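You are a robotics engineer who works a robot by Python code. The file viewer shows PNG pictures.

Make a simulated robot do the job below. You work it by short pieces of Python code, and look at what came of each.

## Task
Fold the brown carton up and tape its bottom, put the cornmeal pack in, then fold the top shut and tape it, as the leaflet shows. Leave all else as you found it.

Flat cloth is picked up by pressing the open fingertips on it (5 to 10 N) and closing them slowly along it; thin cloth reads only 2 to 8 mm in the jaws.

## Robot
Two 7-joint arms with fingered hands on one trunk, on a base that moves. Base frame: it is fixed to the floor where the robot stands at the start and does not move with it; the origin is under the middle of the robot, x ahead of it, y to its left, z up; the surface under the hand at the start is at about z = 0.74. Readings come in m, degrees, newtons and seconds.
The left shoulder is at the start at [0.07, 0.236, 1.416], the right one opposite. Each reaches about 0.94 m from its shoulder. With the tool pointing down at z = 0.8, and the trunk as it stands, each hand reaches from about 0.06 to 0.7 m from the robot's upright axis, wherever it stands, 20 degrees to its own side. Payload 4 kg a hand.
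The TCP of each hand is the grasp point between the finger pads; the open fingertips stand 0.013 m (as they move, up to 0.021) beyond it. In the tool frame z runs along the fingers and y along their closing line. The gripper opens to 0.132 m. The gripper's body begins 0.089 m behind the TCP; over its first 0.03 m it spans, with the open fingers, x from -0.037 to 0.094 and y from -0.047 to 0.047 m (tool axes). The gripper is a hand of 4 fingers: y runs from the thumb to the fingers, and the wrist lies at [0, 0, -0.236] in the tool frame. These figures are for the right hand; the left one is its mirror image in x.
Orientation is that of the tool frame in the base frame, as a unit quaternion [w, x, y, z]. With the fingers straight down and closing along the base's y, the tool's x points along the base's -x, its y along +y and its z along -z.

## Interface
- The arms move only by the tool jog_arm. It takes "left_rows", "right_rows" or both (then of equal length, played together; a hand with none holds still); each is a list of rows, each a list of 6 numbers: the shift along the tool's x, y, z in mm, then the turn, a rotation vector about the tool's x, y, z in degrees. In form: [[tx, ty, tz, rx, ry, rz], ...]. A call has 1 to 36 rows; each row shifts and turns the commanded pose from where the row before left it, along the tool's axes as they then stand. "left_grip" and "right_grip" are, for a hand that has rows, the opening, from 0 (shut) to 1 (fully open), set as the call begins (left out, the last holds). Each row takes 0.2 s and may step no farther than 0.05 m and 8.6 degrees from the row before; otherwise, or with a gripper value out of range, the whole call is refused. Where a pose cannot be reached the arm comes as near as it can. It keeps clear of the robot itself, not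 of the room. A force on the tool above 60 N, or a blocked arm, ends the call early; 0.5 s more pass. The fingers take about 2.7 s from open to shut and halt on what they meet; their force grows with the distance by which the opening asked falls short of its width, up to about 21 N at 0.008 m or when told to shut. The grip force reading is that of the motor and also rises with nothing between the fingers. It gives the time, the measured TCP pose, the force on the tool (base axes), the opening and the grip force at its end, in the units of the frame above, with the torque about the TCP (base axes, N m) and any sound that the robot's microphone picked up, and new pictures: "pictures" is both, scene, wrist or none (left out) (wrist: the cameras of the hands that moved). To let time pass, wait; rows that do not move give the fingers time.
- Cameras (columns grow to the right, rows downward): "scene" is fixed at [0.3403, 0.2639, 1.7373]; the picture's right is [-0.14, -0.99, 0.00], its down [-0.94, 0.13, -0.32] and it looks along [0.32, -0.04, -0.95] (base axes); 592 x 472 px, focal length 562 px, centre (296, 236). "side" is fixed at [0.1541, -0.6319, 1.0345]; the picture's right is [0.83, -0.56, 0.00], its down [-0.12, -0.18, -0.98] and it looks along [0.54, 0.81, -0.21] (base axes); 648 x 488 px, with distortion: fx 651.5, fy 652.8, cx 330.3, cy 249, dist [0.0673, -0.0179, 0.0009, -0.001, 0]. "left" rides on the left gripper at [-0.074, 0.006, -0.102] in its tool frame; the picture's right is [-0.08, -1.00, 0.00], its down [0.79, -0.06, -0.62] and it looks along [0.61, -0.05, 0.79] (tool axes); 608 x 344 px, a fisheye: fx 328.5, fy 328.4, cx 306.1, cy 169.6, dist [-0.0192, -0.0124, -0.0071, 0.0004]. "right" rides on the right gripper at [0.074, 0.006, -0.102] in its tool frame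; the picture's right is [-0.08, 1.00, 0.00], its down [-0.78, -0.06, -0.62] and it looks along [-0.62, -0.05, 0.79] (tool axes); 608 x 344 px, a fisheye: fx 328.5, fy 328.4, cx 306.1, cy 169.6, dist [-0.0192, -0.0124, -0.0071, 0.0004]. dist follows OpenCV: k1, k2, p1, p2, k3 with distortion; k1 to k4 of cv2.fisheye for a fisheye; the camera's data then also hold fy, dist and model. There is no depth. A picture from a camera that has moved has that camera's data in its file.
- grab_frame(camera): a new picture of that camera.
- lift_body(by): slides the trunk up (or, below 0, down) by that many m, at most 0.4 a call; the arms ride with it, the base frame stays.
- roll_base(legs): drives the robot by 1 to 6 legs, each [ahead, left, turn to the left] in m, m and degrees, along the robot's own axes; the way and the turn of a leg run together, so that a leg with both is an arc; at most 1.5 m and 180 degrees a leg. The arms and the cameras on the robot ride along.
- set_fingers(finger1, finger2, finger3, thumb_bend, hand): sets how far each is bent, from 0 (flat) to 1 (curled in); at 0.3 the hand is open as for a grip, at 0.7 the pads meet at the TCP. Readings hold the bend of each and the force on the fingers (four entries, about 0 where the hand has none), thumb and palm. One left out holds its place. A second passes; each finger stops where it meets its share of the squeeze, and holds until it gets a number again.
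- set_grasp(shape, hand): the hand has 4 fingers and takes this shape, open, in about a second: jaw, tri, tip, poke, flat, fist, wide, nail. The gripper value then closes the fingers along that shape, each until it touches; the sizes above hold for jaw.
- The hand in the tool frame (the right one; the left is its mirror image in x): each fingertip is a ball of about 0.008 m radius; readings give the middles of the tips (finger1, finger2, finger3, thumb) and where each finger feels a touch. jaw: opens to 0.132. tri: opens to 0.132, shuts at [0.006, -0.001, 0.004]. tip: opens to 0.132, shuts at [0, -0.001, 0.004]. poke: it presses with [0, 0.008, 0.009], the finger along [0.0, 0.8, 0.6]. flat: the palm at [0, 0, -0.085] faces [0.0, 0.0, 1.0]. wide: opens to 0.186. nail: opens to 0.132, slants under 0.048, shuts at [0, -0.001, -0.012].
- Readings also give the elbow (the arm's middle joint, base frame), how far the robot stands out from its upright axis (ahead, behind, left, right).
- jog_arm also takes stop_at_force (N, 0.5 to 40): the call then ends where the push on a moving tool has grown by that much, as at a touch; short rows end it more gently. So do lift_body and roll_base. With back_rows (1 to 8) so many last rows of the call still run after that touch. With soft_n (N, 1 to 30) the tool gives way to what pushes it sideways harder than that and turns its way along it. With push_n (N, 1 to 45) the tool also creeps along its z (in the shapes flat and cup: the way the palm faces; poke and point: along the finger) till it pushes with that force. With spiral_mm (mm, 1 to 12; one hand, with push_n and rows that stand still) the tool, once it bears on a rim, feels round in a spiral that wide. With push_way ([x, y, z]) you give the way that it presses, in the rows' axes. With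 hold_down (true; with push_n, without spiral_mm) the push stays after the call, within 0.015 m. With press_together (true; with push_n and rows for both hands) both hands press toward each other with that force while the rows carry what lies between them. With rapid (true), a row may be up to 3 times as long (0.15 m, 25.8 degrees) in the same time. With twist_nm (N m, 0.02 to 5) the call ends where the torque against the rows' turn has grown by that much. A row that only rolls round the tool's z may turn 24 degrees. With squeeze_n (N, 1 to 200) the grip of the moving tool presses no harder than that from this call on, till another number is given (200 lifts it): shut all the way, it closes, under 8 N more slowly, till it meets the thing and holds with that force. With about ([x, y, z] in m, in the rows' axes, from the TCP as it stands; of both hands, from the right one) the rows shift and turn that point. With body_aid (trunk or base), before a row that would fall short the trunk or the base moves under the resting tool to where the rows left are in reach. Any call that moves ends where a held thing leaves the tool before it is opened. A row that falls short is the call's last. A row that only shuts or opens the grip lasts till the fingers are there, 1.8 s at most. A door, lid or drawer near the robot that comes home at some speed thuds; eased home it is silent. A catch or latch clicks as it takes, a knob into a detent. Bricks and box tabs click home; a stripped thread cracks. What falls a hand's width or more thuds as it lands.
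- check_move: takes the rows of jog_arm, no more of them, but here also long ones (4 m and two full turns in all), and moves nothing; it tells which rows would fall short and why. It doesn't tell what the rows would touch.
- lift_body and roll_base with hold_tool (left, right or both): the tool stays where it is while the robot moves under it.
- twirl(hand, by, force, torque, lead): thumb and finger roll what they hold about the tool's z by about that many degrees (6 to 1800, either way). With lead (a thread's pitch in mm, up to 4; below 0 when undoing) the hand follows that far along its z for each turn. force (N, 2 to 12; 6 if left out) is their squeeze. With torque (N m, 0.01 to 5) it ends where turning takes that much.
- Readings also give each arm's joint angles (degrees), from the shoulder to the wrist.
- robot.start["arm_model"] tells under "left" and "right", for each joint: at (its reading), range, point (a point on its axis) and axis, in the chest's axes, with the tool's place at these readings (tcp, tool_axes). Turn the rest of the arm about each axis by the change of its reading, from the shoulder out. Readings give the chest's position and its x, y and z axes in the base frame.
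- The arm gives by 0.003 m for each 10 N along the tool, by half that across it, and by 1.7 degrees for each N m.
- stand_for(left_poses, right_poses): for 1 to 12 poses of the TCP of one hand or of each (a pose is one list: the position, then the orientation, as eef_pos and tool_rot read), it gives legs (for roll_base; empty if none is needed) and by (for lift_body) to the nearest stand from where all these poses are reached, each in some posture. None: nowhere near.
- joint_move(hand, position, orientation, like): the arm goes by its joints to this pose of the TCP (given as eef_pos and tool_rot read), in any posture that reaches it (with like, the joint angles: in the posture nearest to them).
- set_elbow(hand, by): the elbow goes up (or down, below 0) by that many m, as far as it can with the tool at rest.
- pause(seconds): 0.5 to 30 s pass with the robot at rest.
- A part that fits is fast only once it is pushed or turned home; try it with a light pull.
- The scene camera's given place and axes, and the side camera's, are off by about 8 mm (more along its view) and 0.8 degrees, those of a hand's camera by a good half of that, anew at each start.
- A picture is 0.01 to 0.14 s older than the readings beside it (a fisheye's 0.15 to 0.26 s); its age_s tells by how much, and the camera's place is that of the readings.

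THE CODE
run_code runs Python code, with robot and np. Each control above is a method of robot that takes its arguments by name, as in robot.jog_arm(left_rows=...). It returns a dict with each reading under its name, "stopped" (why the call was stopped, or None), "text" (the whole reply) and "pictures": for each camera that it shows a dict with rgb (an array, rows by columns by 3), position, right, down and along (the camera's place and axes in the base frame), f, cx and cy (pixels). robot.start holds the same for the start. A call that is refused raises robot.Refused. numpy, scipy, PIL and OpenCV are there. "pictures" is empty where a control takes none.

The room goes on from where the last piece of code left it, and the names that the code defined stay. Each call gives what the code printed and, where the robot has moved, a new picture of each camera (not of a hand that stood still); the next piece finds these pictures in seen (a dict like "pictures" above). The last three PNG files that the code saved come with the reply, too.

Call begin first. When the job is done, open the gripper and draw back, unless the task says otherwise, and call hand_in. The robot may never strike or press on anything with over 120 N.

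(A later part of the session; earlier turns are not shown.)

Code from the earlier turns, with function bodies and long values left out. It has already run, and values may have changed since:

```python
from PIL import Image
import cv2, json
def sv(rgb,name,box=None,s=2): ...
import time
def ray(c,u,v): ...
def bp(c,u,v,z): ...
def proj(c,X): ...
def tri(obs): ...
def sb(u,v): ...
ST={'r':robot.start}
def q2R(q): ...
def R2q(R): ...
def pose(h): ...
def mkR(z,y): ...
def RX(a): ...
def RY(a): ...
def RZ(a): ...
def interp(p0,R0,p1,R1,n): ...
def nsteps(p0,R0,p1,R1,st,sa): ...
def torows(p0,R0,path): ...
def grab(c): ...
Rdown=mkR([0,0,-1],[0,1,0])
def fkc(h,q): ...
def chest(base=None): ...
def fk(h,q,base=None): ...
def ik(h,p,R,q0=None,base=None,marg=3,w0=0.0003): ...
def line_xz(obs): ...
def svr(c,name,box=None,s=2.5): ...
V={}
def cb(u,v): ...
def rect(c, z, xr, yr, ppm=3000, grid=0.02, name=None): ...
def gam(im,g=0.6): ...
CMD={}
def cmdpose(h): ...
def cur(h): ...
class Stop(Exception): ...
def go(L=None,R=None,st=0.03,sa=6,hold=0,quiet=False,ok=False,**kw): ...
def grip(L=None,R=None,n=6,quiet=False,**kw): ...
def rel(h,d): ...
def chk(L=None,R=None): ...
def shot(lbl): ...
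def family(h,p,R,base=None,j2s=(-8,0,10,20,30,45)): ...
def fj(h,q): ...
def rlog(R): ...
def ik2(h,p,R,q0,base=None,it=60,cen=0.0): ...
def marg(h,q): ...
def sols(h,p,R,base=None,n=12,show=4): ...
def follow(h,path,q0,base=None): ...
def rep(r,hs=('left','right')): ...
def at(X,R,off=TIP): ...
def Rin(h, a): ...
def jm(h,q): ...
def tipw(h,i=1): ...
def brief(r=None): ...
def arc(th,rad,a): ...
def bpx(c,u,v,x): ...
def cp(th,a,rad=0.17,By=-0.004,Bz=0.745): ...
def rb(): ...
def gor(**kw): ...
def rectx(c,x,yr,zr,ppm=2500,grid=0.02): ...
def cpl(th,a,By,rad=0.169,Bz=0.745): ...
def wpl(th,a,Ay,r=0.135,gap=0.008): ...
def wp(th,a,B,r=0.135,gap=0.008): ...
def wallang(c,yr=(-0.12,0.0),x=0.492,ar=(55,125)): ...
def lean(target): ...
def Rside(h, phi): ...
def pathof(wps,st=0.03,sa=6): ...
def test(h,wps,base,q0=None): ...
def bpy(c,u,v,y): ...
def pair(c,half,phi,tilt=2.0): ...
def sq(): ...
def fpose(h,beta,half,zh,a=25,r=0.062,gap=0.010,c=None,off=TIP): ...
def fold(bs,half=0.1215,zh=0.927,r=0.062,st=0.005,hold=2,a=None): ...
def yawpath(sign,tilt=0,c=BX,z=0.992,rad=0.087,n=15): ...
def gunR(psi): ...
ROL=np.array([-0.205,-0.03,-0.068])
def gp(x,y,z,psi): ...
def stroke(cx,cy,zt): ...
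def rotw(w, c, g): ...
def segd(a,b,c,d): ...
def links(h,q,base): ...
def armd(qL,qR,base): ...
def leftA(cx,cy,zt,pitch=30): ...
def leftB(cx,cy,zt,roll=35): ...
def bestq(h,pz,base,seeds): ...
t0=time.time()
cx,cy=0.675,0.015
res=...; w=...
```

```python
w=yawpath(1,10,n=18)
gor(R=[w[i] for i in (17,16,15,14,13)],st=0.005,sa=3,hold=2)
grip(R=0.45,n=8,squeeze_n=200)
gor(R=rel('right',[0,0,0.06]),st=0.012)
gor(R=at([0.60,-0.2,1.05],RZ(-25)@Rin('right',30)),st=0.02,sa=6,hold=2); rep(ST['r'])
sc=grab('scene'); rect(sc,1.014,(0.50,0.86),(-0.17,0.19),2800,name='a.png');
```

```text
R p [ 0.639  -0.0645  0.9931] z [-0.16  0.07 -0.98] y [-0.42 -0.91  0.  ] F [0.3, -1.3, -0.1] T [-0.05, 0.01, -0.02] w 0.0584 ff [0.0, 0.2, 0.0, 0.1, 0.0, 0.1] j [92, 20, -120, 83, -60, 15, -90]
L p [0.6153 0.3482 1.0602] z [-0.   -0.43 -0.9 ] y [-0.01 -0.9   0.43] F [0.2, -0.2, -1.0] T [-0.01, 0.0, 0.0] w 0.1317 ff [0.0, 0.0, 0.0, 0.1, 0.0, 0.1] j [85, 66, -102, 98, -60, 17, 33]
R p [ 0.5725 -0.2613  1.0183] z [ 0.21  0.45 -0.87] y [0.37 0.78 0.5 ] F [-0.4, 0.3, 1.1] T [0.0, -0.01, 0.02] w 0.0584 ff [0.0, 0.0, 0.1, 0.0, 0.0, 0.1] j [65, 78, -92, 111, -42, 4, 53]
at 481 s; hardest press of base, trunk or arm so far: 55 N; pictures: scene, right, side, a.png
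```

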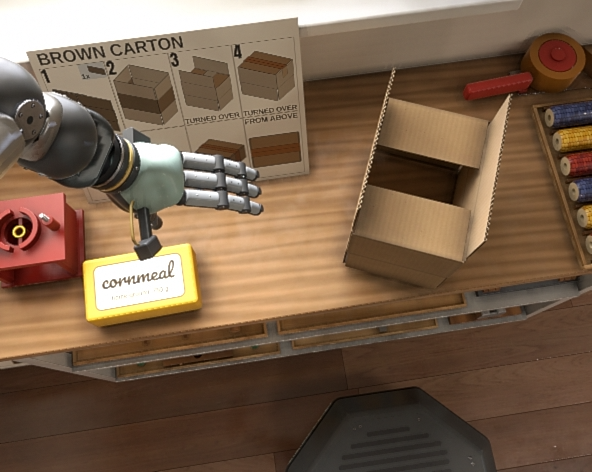

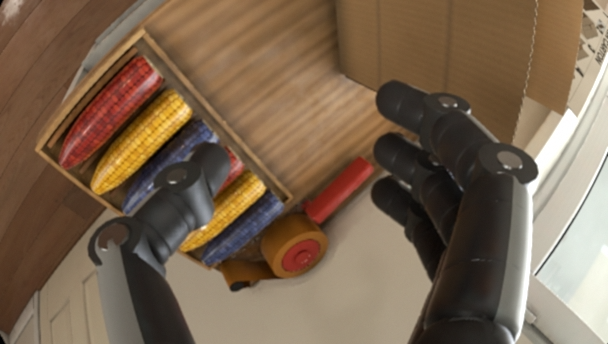

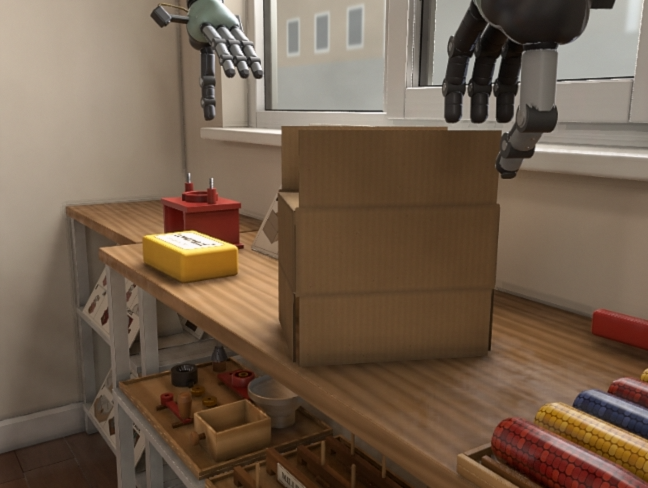

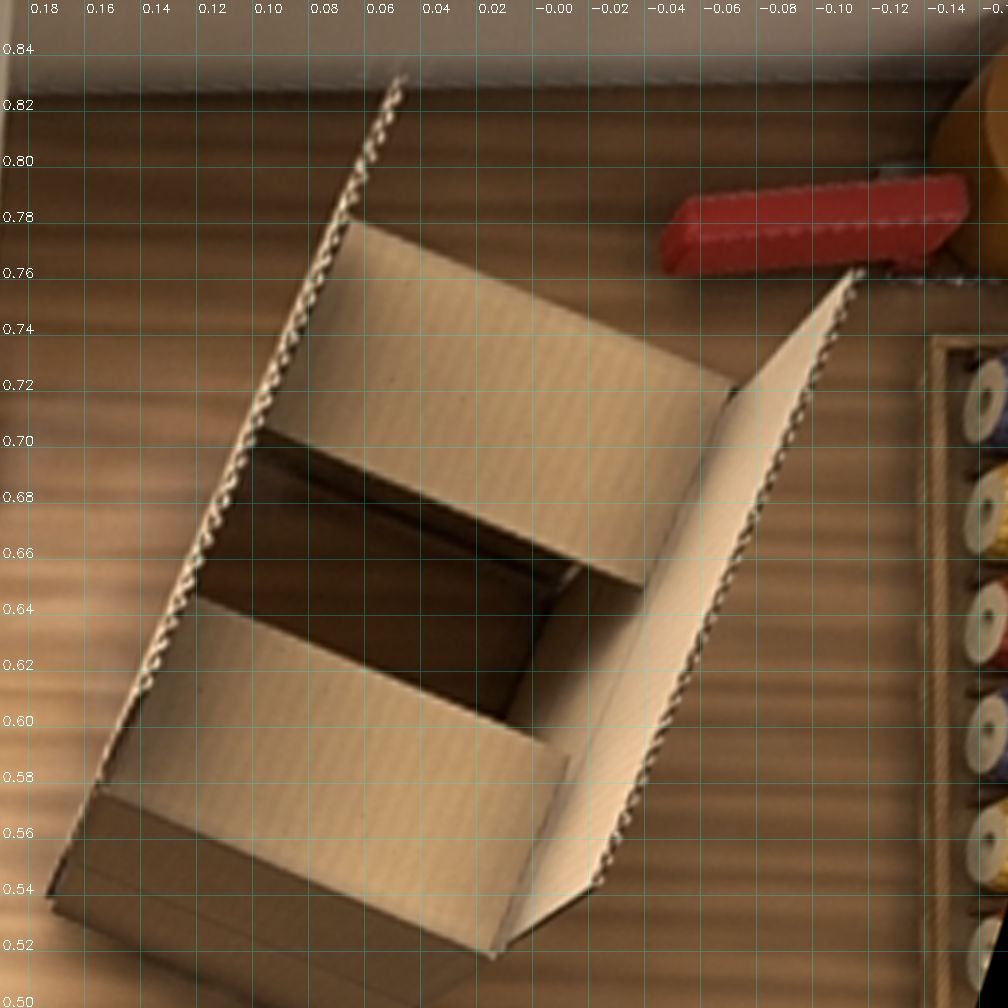

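```python
BX=np.array([0.674,0.0155]); GA=23.0
def bw(pz): return rotw([pz],BX,GA)[0]
def fold(bs,half,zh,r=0.06,st=0.005,hold=2,a=None):
    al=lambda b: (35-10*min(max(b,0),90)/90) if a is None else a
    gor(L=[bw(fpose('left',b,half,zh,al(b),r)) for b in bs],R=[bw(fpose('right',b,half,zh,al(b),r)) for b in bs],st=st,hold=hold); brief()
grip(R=1.0,quiet=True)
r=robot.roll_base(legs=[[0.06,0.0,-0.4]],hold_tool='both'); ST['r']=r; CMD.clear(); print(r['stopped'],r['robot x, y, heading'],r['chest position'])
for h in ('left','right'): test(h,[cur(h)]+[bw(fpose(h,b,0.0865,0.927,35 if b<60 else 25)) for b in (-30,0,30,60,90)],None)
fold([-35],0.0865,0.927,st=0.015,hold=1); rep(ST['r']);
```

```text
None [0.1786, 0.0423, 0.0] [0.1803, 0.0437, 1.4532]
left err 0.0000 min [  68.   21. -106.   47.  -60.   13.    5.] max [ 82.  74. -98. 109. -57.  38.  35.] marg 21
right err 0.0000 min [ 45.  46. -91. 101. -49. -21.  49.] max [ 60.  85. -81. 120. -28.   1.  62.] marg 21
L tip [0.7237 0.1333 0.9689] F [0.0, -0.4, 0.1] ff [0.0, 0.0, 0.0, 0.0, 0.1] | R tip [ 0.6241 -0.103   0.9702] F [-0.5, -0.4, -0.3] ff [0.0, 0.0, 0.1, 0.0, 0.1] | 
L p [0.7497 0.193  0.9315] z [-0.22 -0.53 -0.82] y [-0.32 -0.76  0.57] F [0.0, -0.4, 0.1] T [-0.02, 0.02, 0.03] w 0.1317 ff [0.0, 0.0, 0.0, 0.0, 0.1, 0.0] j [73, 25, -111, 50, -53, 40, 9]
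R p [ 0.5999 -0.1616  0.9317] z [ 0.23  0.53 -0.82] y [0.32 0.75 0.58] F [-0.5, -0.4, -0.3] T [0.01, 0.01, 0.01] w 0.1312 ff [0.0, 0.0, 0.1, 0.0, 0.1, 0.1] j [51, 67, -96, 110, -24, -6, 49]
at 490 s; hardest press of base, trunk or arm so far: 55 N; pictures: scene, right, left, side
```

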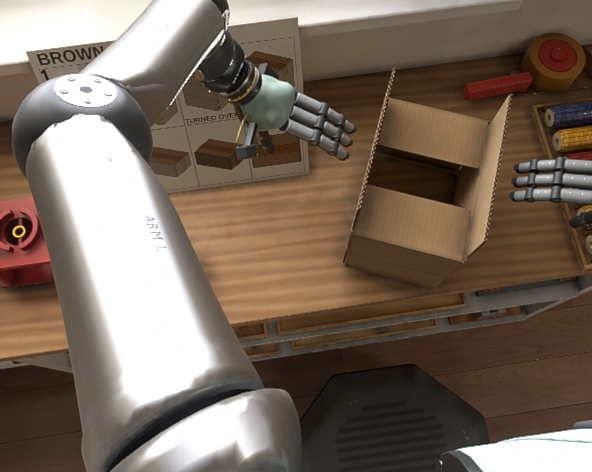

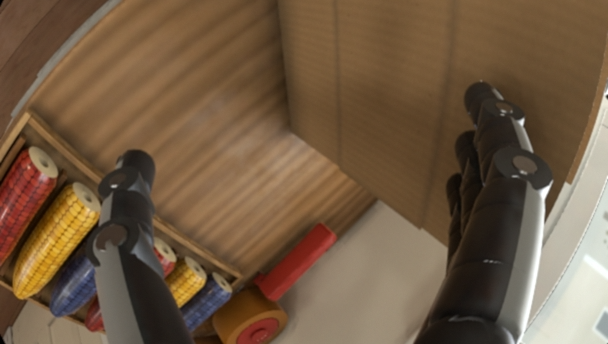

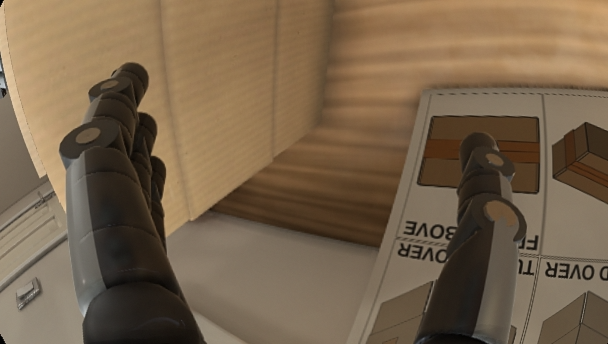

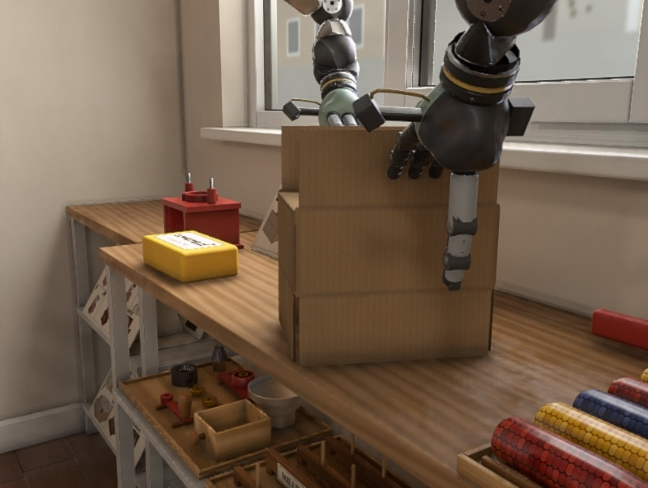

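```python
fold([-15,0,15,30],0.0865,0.926); fold([45,60,75],0.0865,0.926); fold([83],0.0865,0.926,st=0.003); fold([89],0.0865,0.926,st=0.002,hold=3)
V['h1']=grab('side'); svr(V['h1'],'a.png',(260,130,540,380),4)
```

```text
L tip [0.7002 0.0763 0.984 ] F [2.2, 5.3, 0.5] ff [2.4, 1.5, 1.6, 0.0, 0.0] | R tip [ 0.6461 -0.0489  0.9833] F [-2.8, -6.5, 1.0] ff [2.6, 2.3, 1.4, 0.1, 0.0] | 
L tip [0.6877 0.0452 0.9539] F [1.2, 3.2, 3.2] ff [1.2, 1.9, 2.2, 0.0, 0.1] | R tip [ 0.6615 -0.0126  0.9545] F [-1.7, -3.5, 3.9] ff [1.6, 1.3, 2.2, 0.1, 0.0] | 
L tip [0.6843 0.0405 0.9477] F [-0.2, 3.1, 4.4] ff [2.1, 1.7, 0.9, 0.0, 0.1] | R tip [ 0.663  -0.0113  0.9472] F [-1.3, -2.8, 5.0] ff [2.2, 2.0, 0.6, 0.0, 0.1] | 
L tip [0.6851 0.0415 0.9407] F [0.5, 1.1, 4.3] ff [0.9, 1.0, 2.2, 0.0, 0.0] | R tip [ 0.664  -0.0088  0.9408] F [-0.9, -1.4, 3.8] ff [1.3, 0.9, 2.0, 0.0, 0.0] |
at 500 s; hardest press of base, trunk or arm so far: 55 N; pictures: scene, right, left, side, a.png
```

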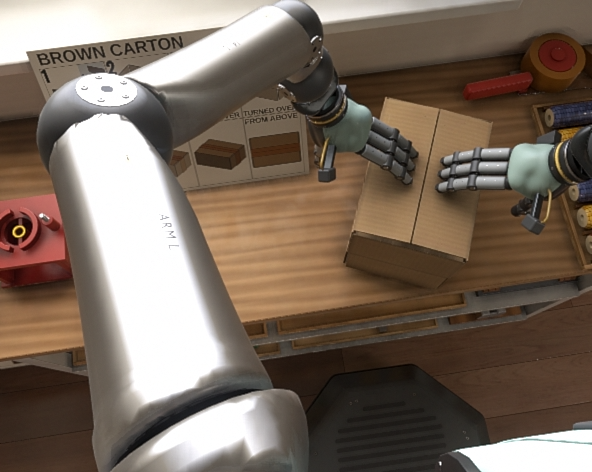

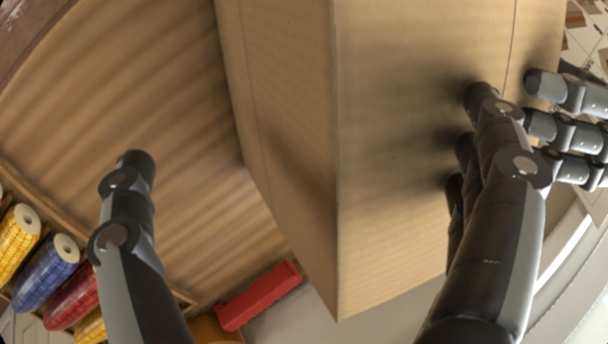

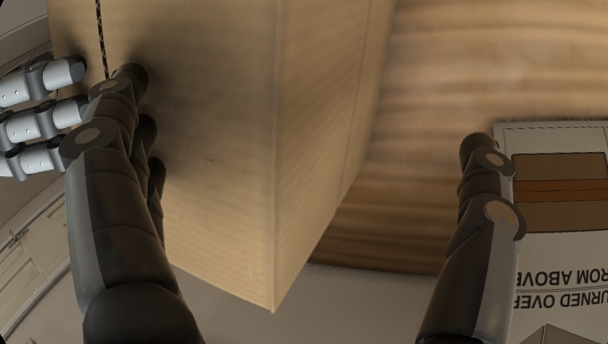

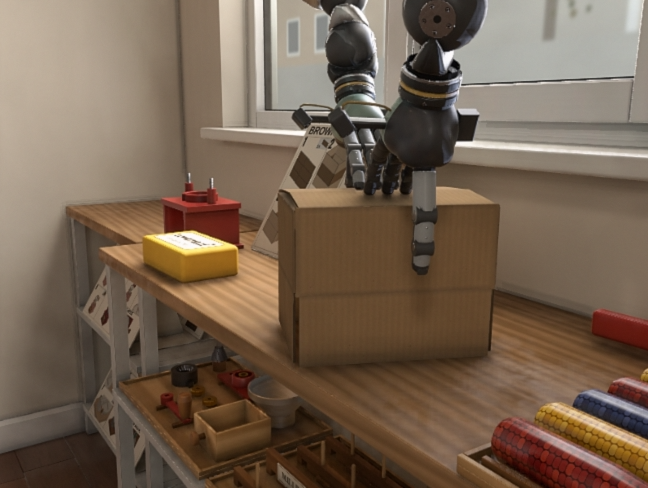

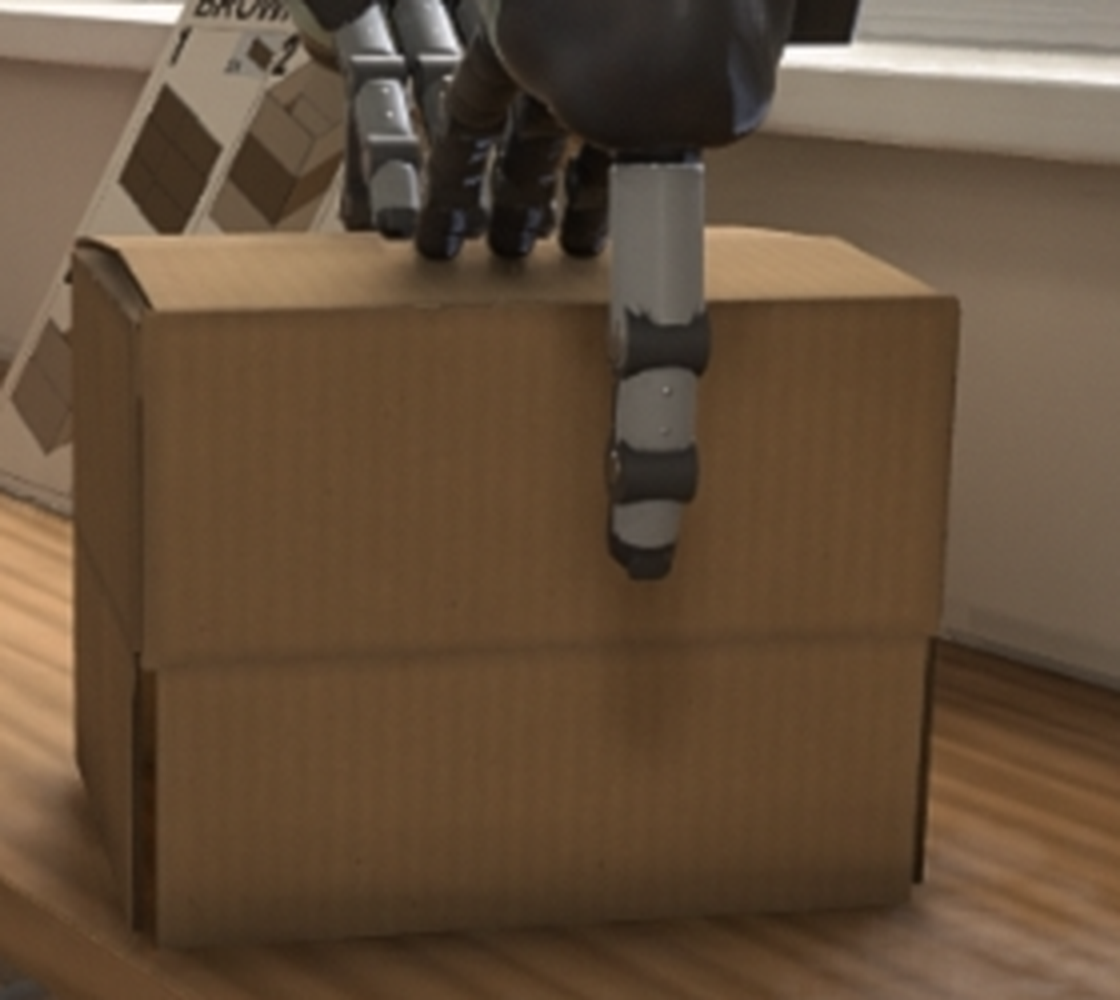

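```python
for b in (92,95,98):
    fold([b],0.0865,0.926,st=0.002,hold=3)
    if ST['r']['left_ft_force'][2]>8: break
V['h1']=grab('side'); V['h2']=grab('scene')
fold([80,60,40,20,-10],0.0865,0.926,st=0.006,hold=4)
V['h3']=grab('side')
Image.fromarray(np.hstack([cv2.resize(v['rgb'][130:380,260:540],None,fx=2.7,fy=2.7,interpolation=cv2.INTER_CUBIC) for v in (V['h1'],V['h3'])])).save('a.png')
```

```text
L tip [0.6853 0.0397 0.938 ] F [1.0, 1.0, 4.6] ff [1.4, 1.6, 1.1, 0.1, 0.0] | R tip [ 0.6641 -0.0083  0.9369] F [0.3, -2.0, 4.1] ff [0.7, 1.6, 1.8, 0.0, 0.1] | 
L tip [0.6846 0.0407 0.9352] F [0.6, 1.1, 6.4] ff [2.4, 1.1, 3.0, 0.0, 0.0] | R tip [ 0.6658 -0.0081  0.9344] F [0.2, -0.7, 5.8] ff [2.3, 2.1, 1.2, 0.1, 0.0] | 
L tip [0.6834 0.0384 0.9349] F [0.9, 4.2, 11.7] ff [4.3, 3.8, 3.1, 0.0, 0.0] | R tip [ 0.6667 -0.0082  0.934 ] F [-2.2, -3.1, 8.9] ff [3.0, 3.6, 3.1, 0.1, 0.0] | 
L tip [0.717  0.1141 0.9838] F [-0.4, 0.0, 0.7] ff [0.0, 0.1, 0.0, 0.0, 0.0] | R tip [ 0.6332 -0.0833  0.9829] F [0.7, -0.6, 0.3] ff [0.0, 0.0, 0.0, 0.0, 0.0] |
at 509 s; hardest press of base, trunk or arm so far: 55 N; pictures: scene, right, left, side, a.png
```

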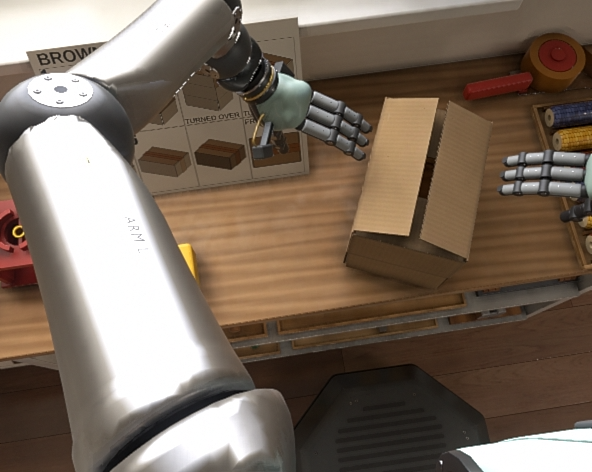

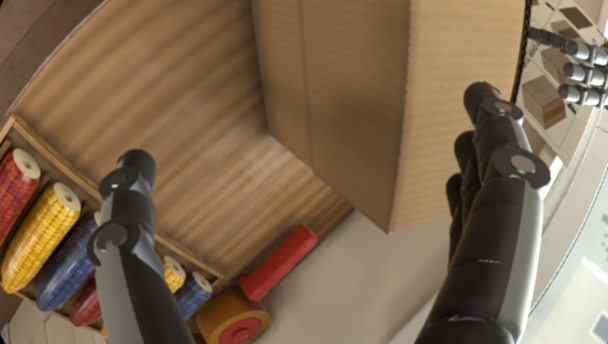

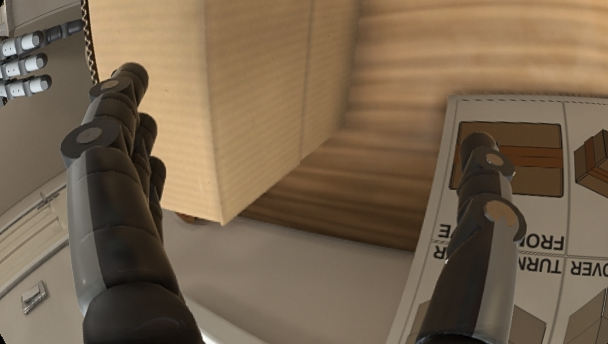

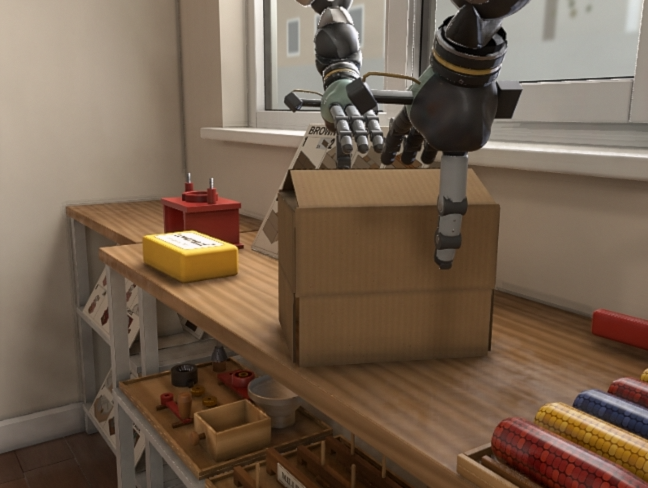

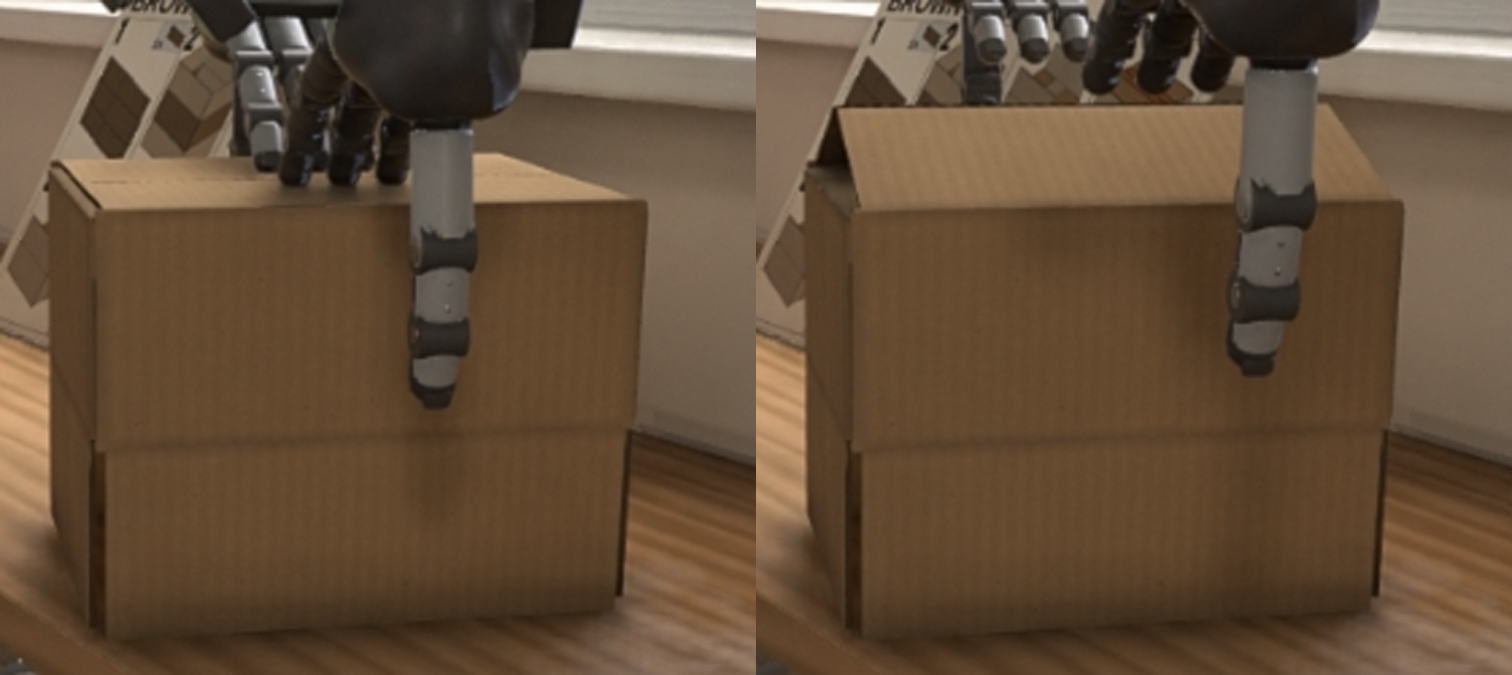

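```python
gor(L=[rel('left',[0.0,0.03,0.06]),([0.60,0.33,1.12],Rin('left',50))],R=[rel('right',[0,-0.03,0.06]),([0.64,-0.25,1.08],Rin('right',40))],st=0.02)
def Rg(tilt,yaw=3.6):
    t=np.radians(tilt); return RZ(yaw)@mkR([np.sin(t),0,-np.cos(t)],[np.cos(t),0,np.sin(t)])
Rfront=Rdown
for base in [(0.18,0.04,0,1.25),(0.18,-0.05,0,1.25),(0.18,-0.05,0,1.32)]:
    print(base)
    for q in sols('right',np.array([0.911,-0.243,0.765]),Rg(15),base,show=0)[:3]:
        print(q.round(0)); test('right',[([0.911,-0.243,0.765],Rg(15)),([0.88,-0.243,0.84],Rg(15)),([0.75,-0.25,0.85],RZ(45)@Rg(15)),([0.52,-0.235,0.85],RZ(86.4)@Rg(15)),([0.52,-0.235,0.765],RZ(86.4)@Rg(15))],base,q)
```

```text
(0.18, 0.04, 0, 1.25)
[ 53.  18. -25.  37. -57. -54.  59.]
right err 0.2331 min [  25.   -4.  -24.   37.  -81. -112.  -61.] max [ 53.  19.  61.  70. -57. -55.  71.] marg 0
[ 60.  20. -45.  34. -61. -39.  72.]
right err 0.0000 min [ 58.  20. -93.  34. -80. -44.  41.] max [ 74.  77. -40. 131. -55.  -5.  93.] marg 1
[ 65.  21. -64.  33. -62. -25.  83.]
right err 0.0000 min [ 61.  21. -95.  33. -75. -29.  41.] max [ 76.  77. -62. 131. -55.  -4. 100.] marg 6
(0.18, -0.05, 0, 1.25)
[ 60.  13. -48.  35. -61. -43.  79.]
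right err 0.0000 min [  58.   13. -100.   35.  -81.  -49.   56.] max [ 78.  62. -42. 134. -56.  -9. 104.] marg 0
[ 47.   8. -16.  44. -46. -68.  50.]
right err 0.1287 min [-29.  -4. -16.  44. -81. -97. -18.] max [ 48.   8.  17. 139. -46. -68.  58.] marg 0
[ 40.  -0.  -4.  53. -13. -78.  13.]
right err 0.0414 min [ -20.   -4.   -5.   53.  -23. -112. -116.] max [ 40.   0.   4. 139.  31. -78.  16.] marg 0
(0.18, -0.05, 0, 1.32)
[ 51.   6. -25.  27. -35. -53.  44.]
right err 0.0950 min [-24.  -4. -24.  28. -81. -92. -22.] max [ 50.   9.  19. 127. -34. -54.  60.] marg 0
[ 45.   3. -14.  34. -23. -61.  27.]
right err 0.0950 min [-24.  -4. -14.  34. -81. -92. -22.] max [ 45.   5.  19. 127. -23. -61.  38.] marg 0
[  70.    1. -125.   17.  -44.   18.  121.]
right err 0.0001 min [  52.    1. -127.   19.  -60.  -23.   45.] max [ 75.  60. -93. 126. -43.  18. 123.] marg 5
at 513 s; hardest press of base, trunk or arm so far: 55 N; pictures: scene, right, left, side
```

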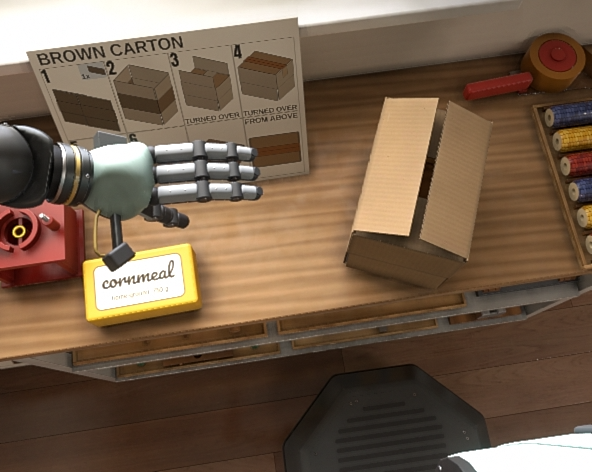

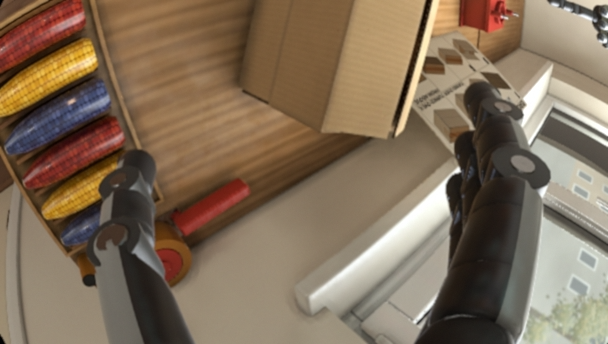

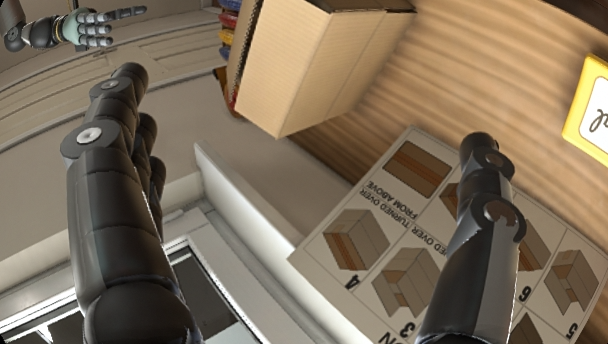

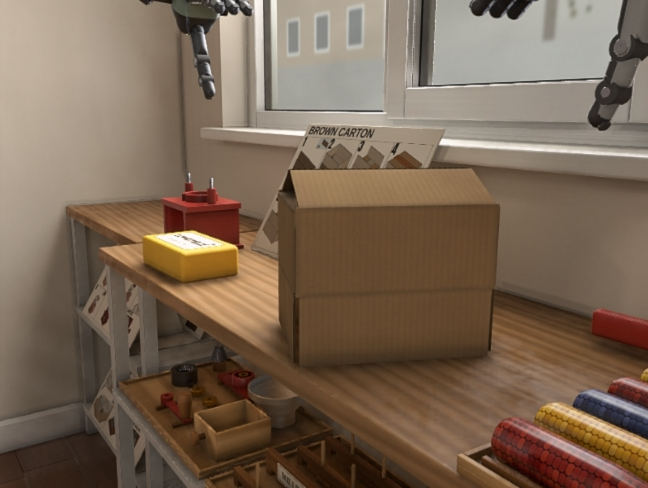

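```python
print('sill end',bpx(seen['right'],305,300,0.946))
r=robot.lift_body(by=-0.18); ST['r']=r; CMD.clear(); print(r['stopped'],r['chest position'])
grip(R=0.5,quiet=True)
test('right',[cur('right'),([0.72,-0.28,0.90],RZ(40)@Rg(15)),([0.87,-0.243,0.87],Rg(12)),([0.911,-0.243,0.765],Rg(12))],None)
gor(R=[([0.72,-0.28,0.90],RZ(40)@Rg(15)),([0.885,-0.243,0.86],Rg(12))],st=0.02,hold=2); rep(ST['r'],['right'])
V['g4']=grab('right')
Image.fromarray(gam(rect(V['g4'],0.785,(0.85,1.0),(-0.46,-0.12),4000,0.01))).save('a.png')
```

```text
sill end [ 0.946  -0.198   0.9783]
None [0.1784, 0.044, 1.2758]
right err 0.0001 min [  72.   10. -120.   19.  -68.   -7.   28.] max [ 82.  73. -86. 103. -50.  29. 113.] marg 5
R p [ 0.8843 -0.2411  0.8607] z [ 0.21  0.01 -0.98] y [0.98 0.06 0.21] F [0.3, -0.6, 0.3] T [-0.01, 0.03, -0.01] w 0.065 ff [0.1, 0.1, 0.0, 0.0, 0.1, 0.0] j [79, 30, -87, 54, -70, -10, 108]
at 523 s; hardest press of base, trunk or arm so far: 55 N; pictures: scene, right, left, side, a.png
```

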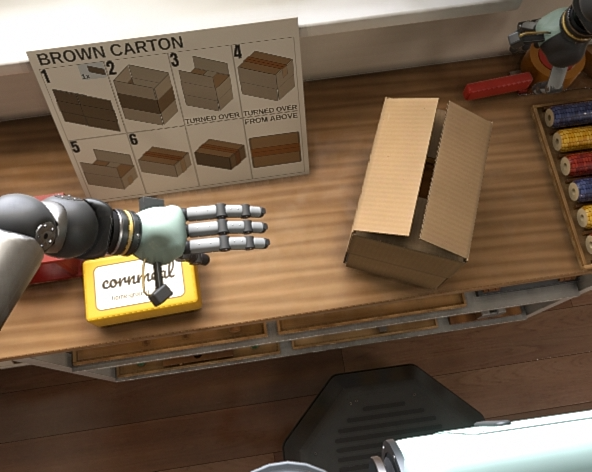

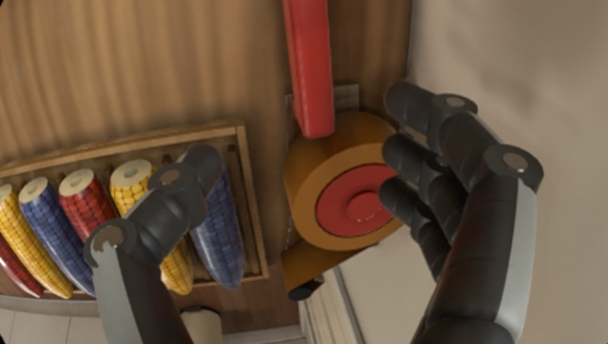

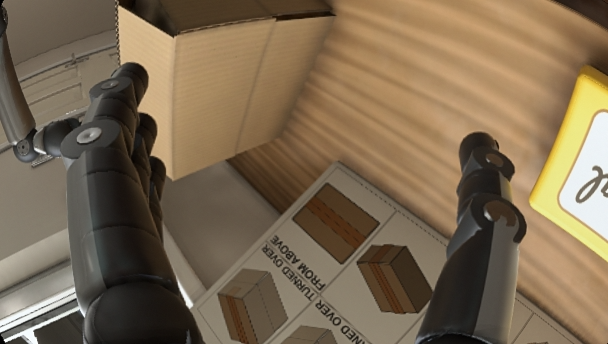

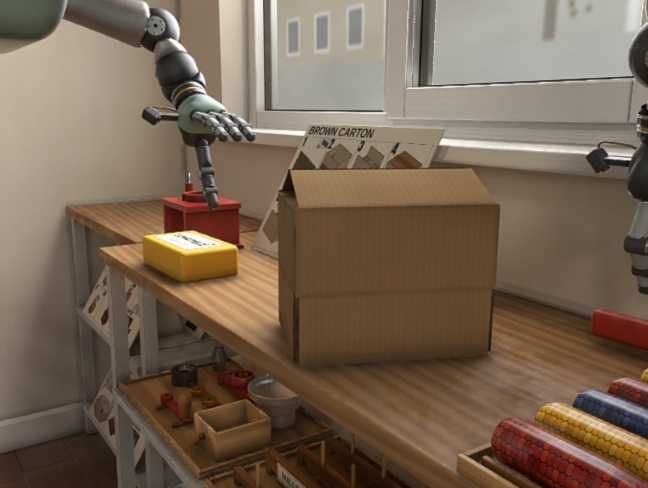

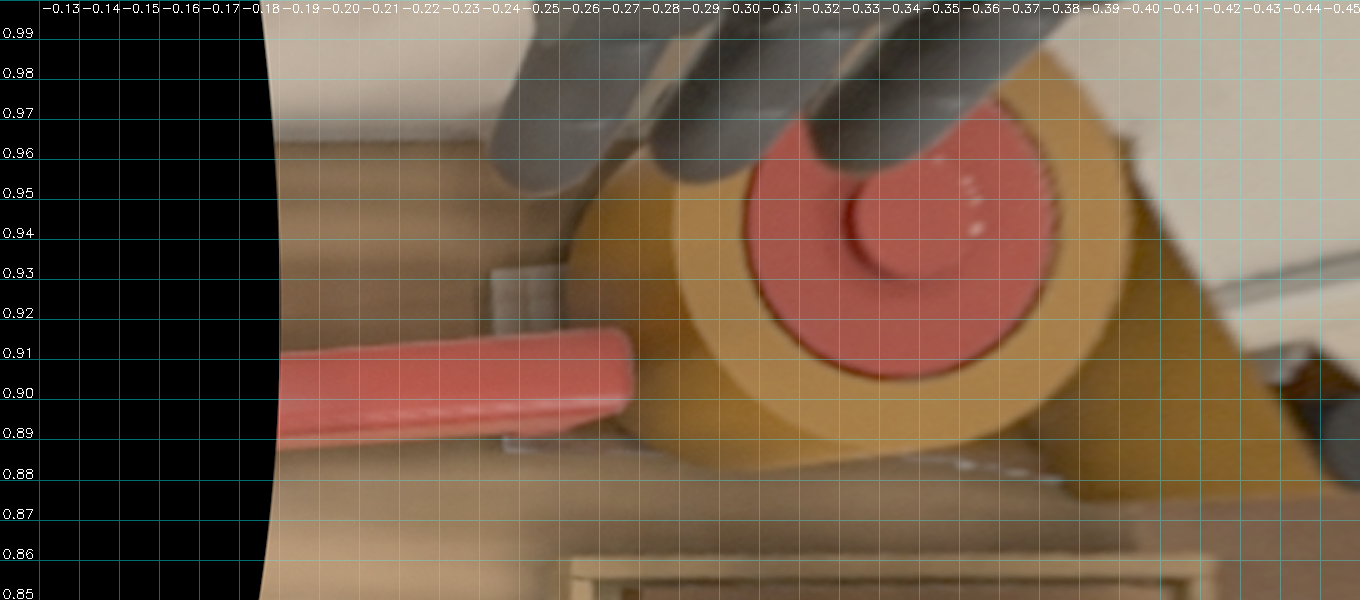

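```python
G0=(np.array([0.906,-0.232,0.766]),Rg(8,4.3))
grip(R=0.4,quiet=True,n=4)
gor(R=(G0[0]+[-0.008,0,0.05],G0[1]),st=0.015,hold=1)
go(R=G0,st=0.005,stop_at_force=4)
grip(R=0.0,n=10); r=ST['r']; print(r['right_fingertips'],r.get('right_touch'),r['right_bend'])
```

```text
R p [ 0.9077 -0.2325  0.7677] z [ 0.14  0.01 -0.99] y [0.99 0.08 0.14] F [0.1, -0.7, -0.7] T [-0.01, -0.02, -0.01] w 0.052 ff [0.1, 0.0, 0.0, 0.0, 0.0, 0.1] j [75, 5, -132, 14, -51, 32, 115]
R p [ 0.9076 -0.2326  0.7674] z [ 0.14  0.01 -0.99] y [0.99 0.08 0.14] F [-0.5, 0.5, 0.2] T [-0.03, 0.05, -0.03] w 0.016 ff [7.0, 6.5, 7.0, 0.0, 20.8, 0.0] j [75, 5, -132, 14, -50, 32, 115]
[[0.0231, 0.0178, 0.0047], [0.0, 0.0172, 0.0048], [-0.0225, 0.0178, 0.0054], [-0.0007, -0.0172, 0.004]] [[0.0231, 0.0118, 0.0042], [0.0005, 0.0114, 0.0043], [-0.0221, 0.0109, 0.0037], [-0.0003, -0.0113, 0.0043]] [0.65, 0.65, 0.65, 0.66]
at 534 s; hardest press of base, trunk or arm so far: 55 N; pictures: scene, right, side
```

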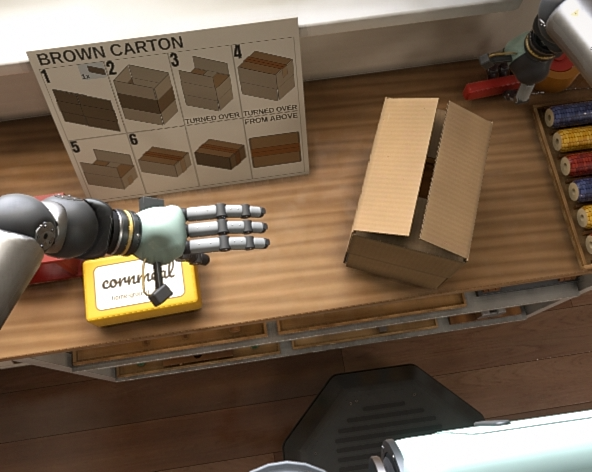

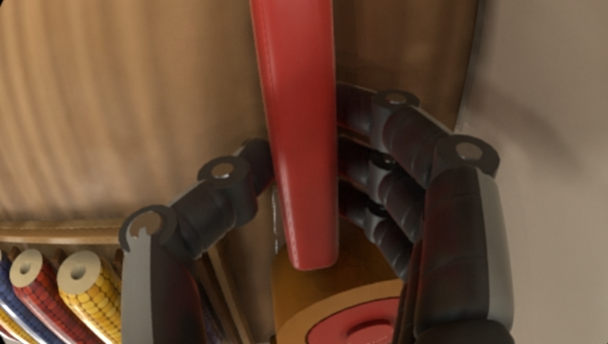

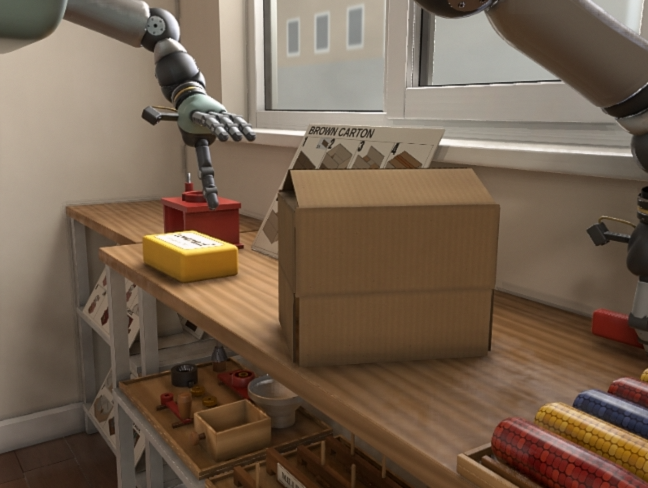

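```python
GUNREST=pose('right'); V['gh0']=seen['right']
gor(R=rel('right',[-0.003,0,0.02]),st=0.004,hold=5); rep(ST['r'],['right'])
V['gh1']=grab('right')
Image.fromarray(gam(np.hstack([V['gh0']['rgb'][:,150:500],V['gh1']['rgb'][:,150:500]]))).resize((1400,688)).save('a.png')
```

```text
R p [ 0.9042 -0.231   0.7848] z [ 0.14  0.01 -0.99] y [0.99 0.07 0.14] F [0.4, 0.3, -4.1] T [0.19, 0.16, 0.02] w 0.0161 ff [7.3, 6.5, 7.7, 0.0, 21.2, 0.1] j [79, 11, -121, 25, -56, 21, 111]
at 537 s; hardest press of base, trunk or arm so far: 55 N; pictures: scene, right, side, a.png
```

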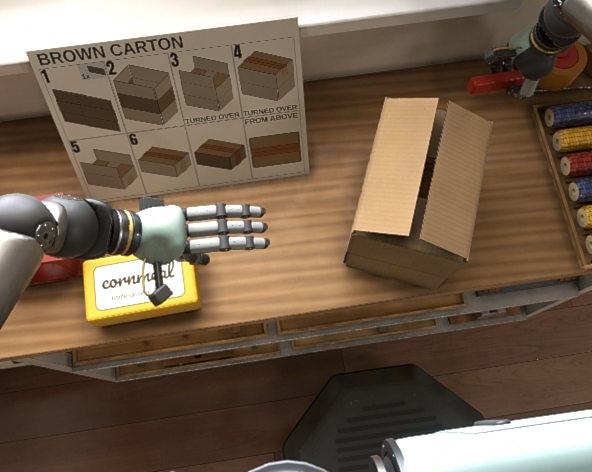

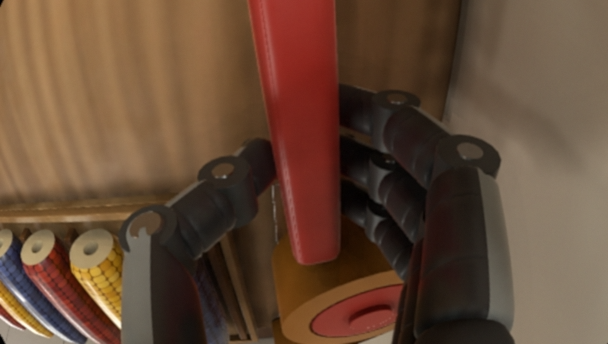

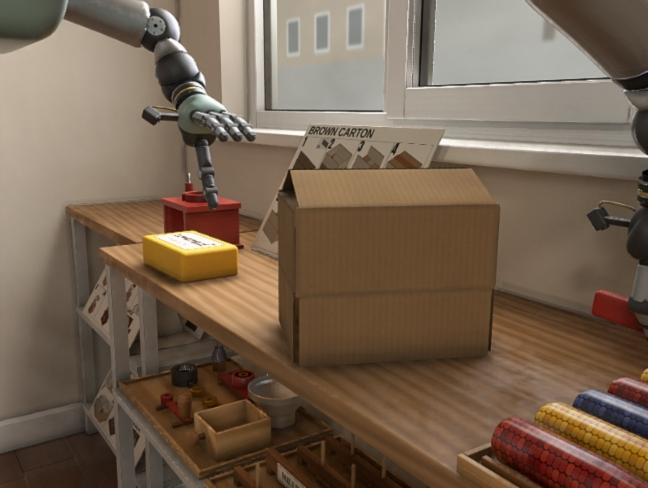

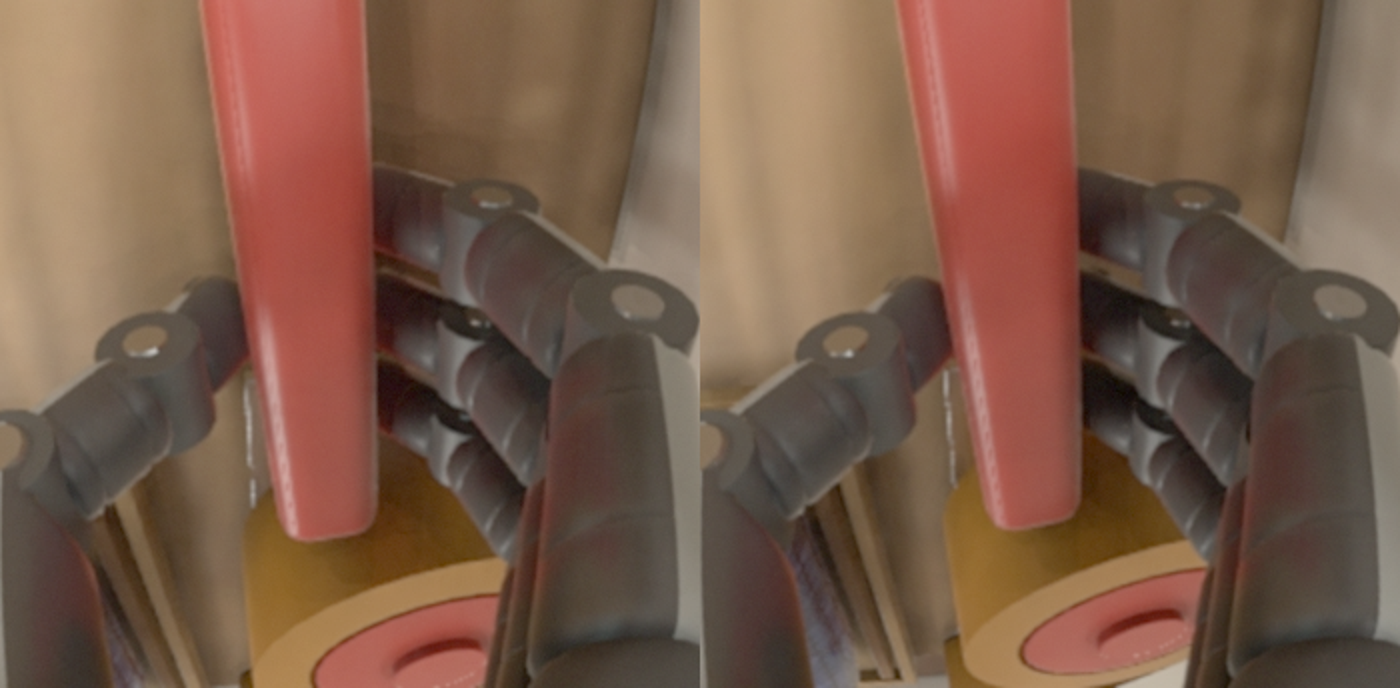

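```python
gor(R=(G0[0]+[0,0,0.001],G0[1]),st=0.003,hold=2)
grip(R=0.27,n=6)
gor(R=(G0[0]+[0.001,-0.015,-0.002],G0[1]),st=0.003,hold=1,stop_at_force=4)
grip(R=0.0,n=8); r=ST['r']; print(r['right_fingertips'],r.get('right_touch'),r['right_bend'])
r=rep(robot.set_fingers(finger1=1,finger2=0.55,finger3=1,thumb_bend=1,hand='right'),['right']); r=rep(robot.pause(seconds=1),['right']); print(r['right_fingertips'],r.get('right_touch'),r['right_bend'])
```

```text
R p [ 0.9081 -0.231   0.7684] z [ 0.14  0.01 -0.99] y [0.99 0.07 0.14] F [0.0, -0.2, -1.0] T [-0.04, -0.02, 0.0] w 0.0342 ff [0.1, 0.1, 0.1, 0.0, 0.0, 0.0] j [76, 6, -130, 16, -51, 30, 115]
R p [ 0.9067 -0.2468  0.7621] z [ 0.14  0.01 -0.99] y [0.99 0.07 0.14] F [0.5, -0.8, 0.6] T [-0.01, 0.04, -0.04] w 0.016 ff [7.4, 7.0, 6.3, 0.1, 20.6, 0.1] j [75, 6, -135, 15, -48, 34, 117]
[[0.023, 0.0163, 0.0061], [0.0002, 0.0153, 0.0054], [-0.0229, 0.016, 0.0051], [0.0, -0.0187, 0.0037]] [[0.0227, 0.0097, 0.0052], [-0.0004, 0.0094, 0.0048], [-0.0232, 0.0096, 0.0036], [-0.0007, -0.012, 0.0036]] [0.65, 0.65, 0.65, 0.65]
R p [ 0.9064 -0.2468  0.7624] z [ 0.14  0.01 -0.99] y [0.99 0.07 0.14] F [0.3, -0.8, 0.8] T [-0.02, 0.05, 0.0] w 0.0265 ff [7.8, 0.1, 7.5, 0.0, 16.1, 0.0] j [75, 6, -135, 15, -48, 34, 118]
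R p [ 0.9072 -0.2472  0.7633] z [ 0.14  0.01 -0.99] y [0.99 0.07 0.14] F [-1.2, -0.4, -0.2] T [-0.01, 0.09, -0.01] w 0.0265 ff [8.1, 0.0, 7.7, 0.0, 16.3, 0.1] j [75, 6, -135, 15, -48, 34, 118]
[[0.0231, 0.0176, 0.0066], [-0.0003, 0.0338, 0.0065], [-0.0231, 0.0172, 0.0051], [0.0, -0.0174, 0.0044]] [[0.0231, 0.0109, 0.0052], None, [-0.0222, 0.0112, 0.0058], [-0.0004, -0.0111, 0.005]] [0.65, 0.55, 0.65, 0.66]
at 547 s; hardest press of base, trunk or arm so far: 55 N; pictures: scene, right, side
```

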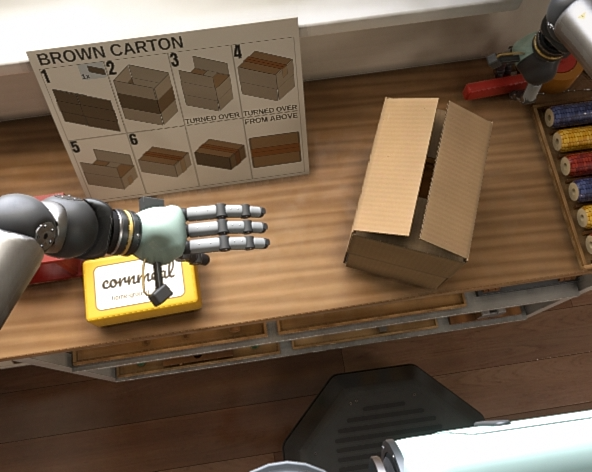

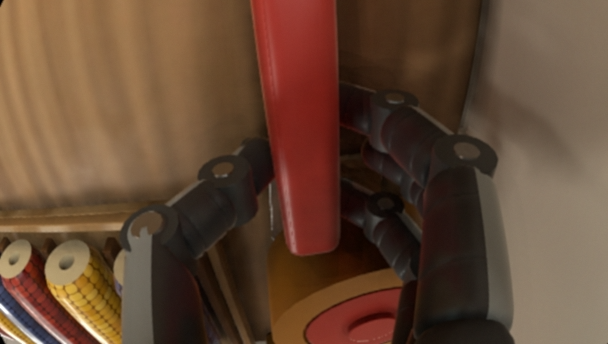

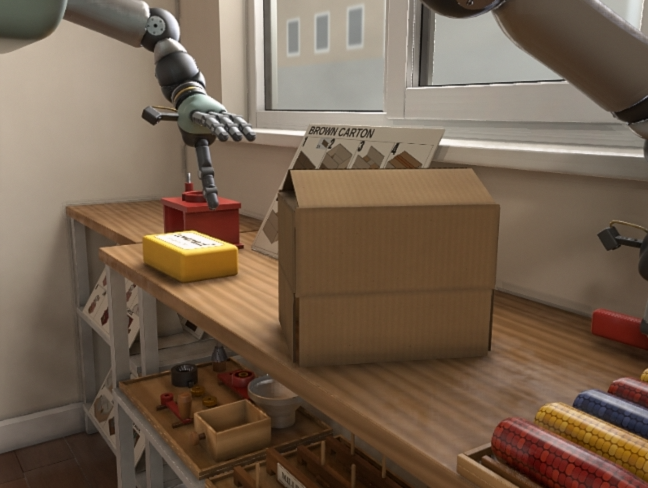

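```python
grip(R=0.0,n=6,quiet=True); G1=cur('right'); GUNREST=pose('right')
r=robot.pause(seconds=1); print(r['right_ft_force'],r['right_torque'])
ims=[grab('right')['rgb'][:,150:500]]
for i in range(3):
    gor(R=rel('right',[-0.002,0,0.012]),st=0.004,hold=8); r=ST['r']; print(r['right_eef_pos'],r['right_ft_force'],r['right_torque'],r['right_finger forces'])
    ims.append(grab('right')['rgb'][:,150:500])
Image.fromarray(gam(np.hstack(ims))).save('a.png')
```

```text
[0.4, 0.3, 0.5] [0.01, 0.05, 0.04]
[0.9045, -0.2475, 0.7769] [0.1, -0.2, -3.2] [0.19, 0.09, 0.05] [6.5, 6.6, 7.1, 0.0, 20.0, 0.0]
[0.9025, -0.2479, 0.7885] [-0.8, 0.6, -3.0] [0.24, 0.11, 0.0] [6.5, 6.5, 7.3, 0.1, 20.0, 0.0]
[0.9006, -0.248, 0.8005] [-0.1, 0.0, -3.4] [0.21, 0.15, 0.0] [6.2, 6.6, 7.0, 0.0, 19.7, 0.1]
at 558 s; hardest press of base, trunk or arm so far: 55 N; pictures: scene, right, side, a.png
```

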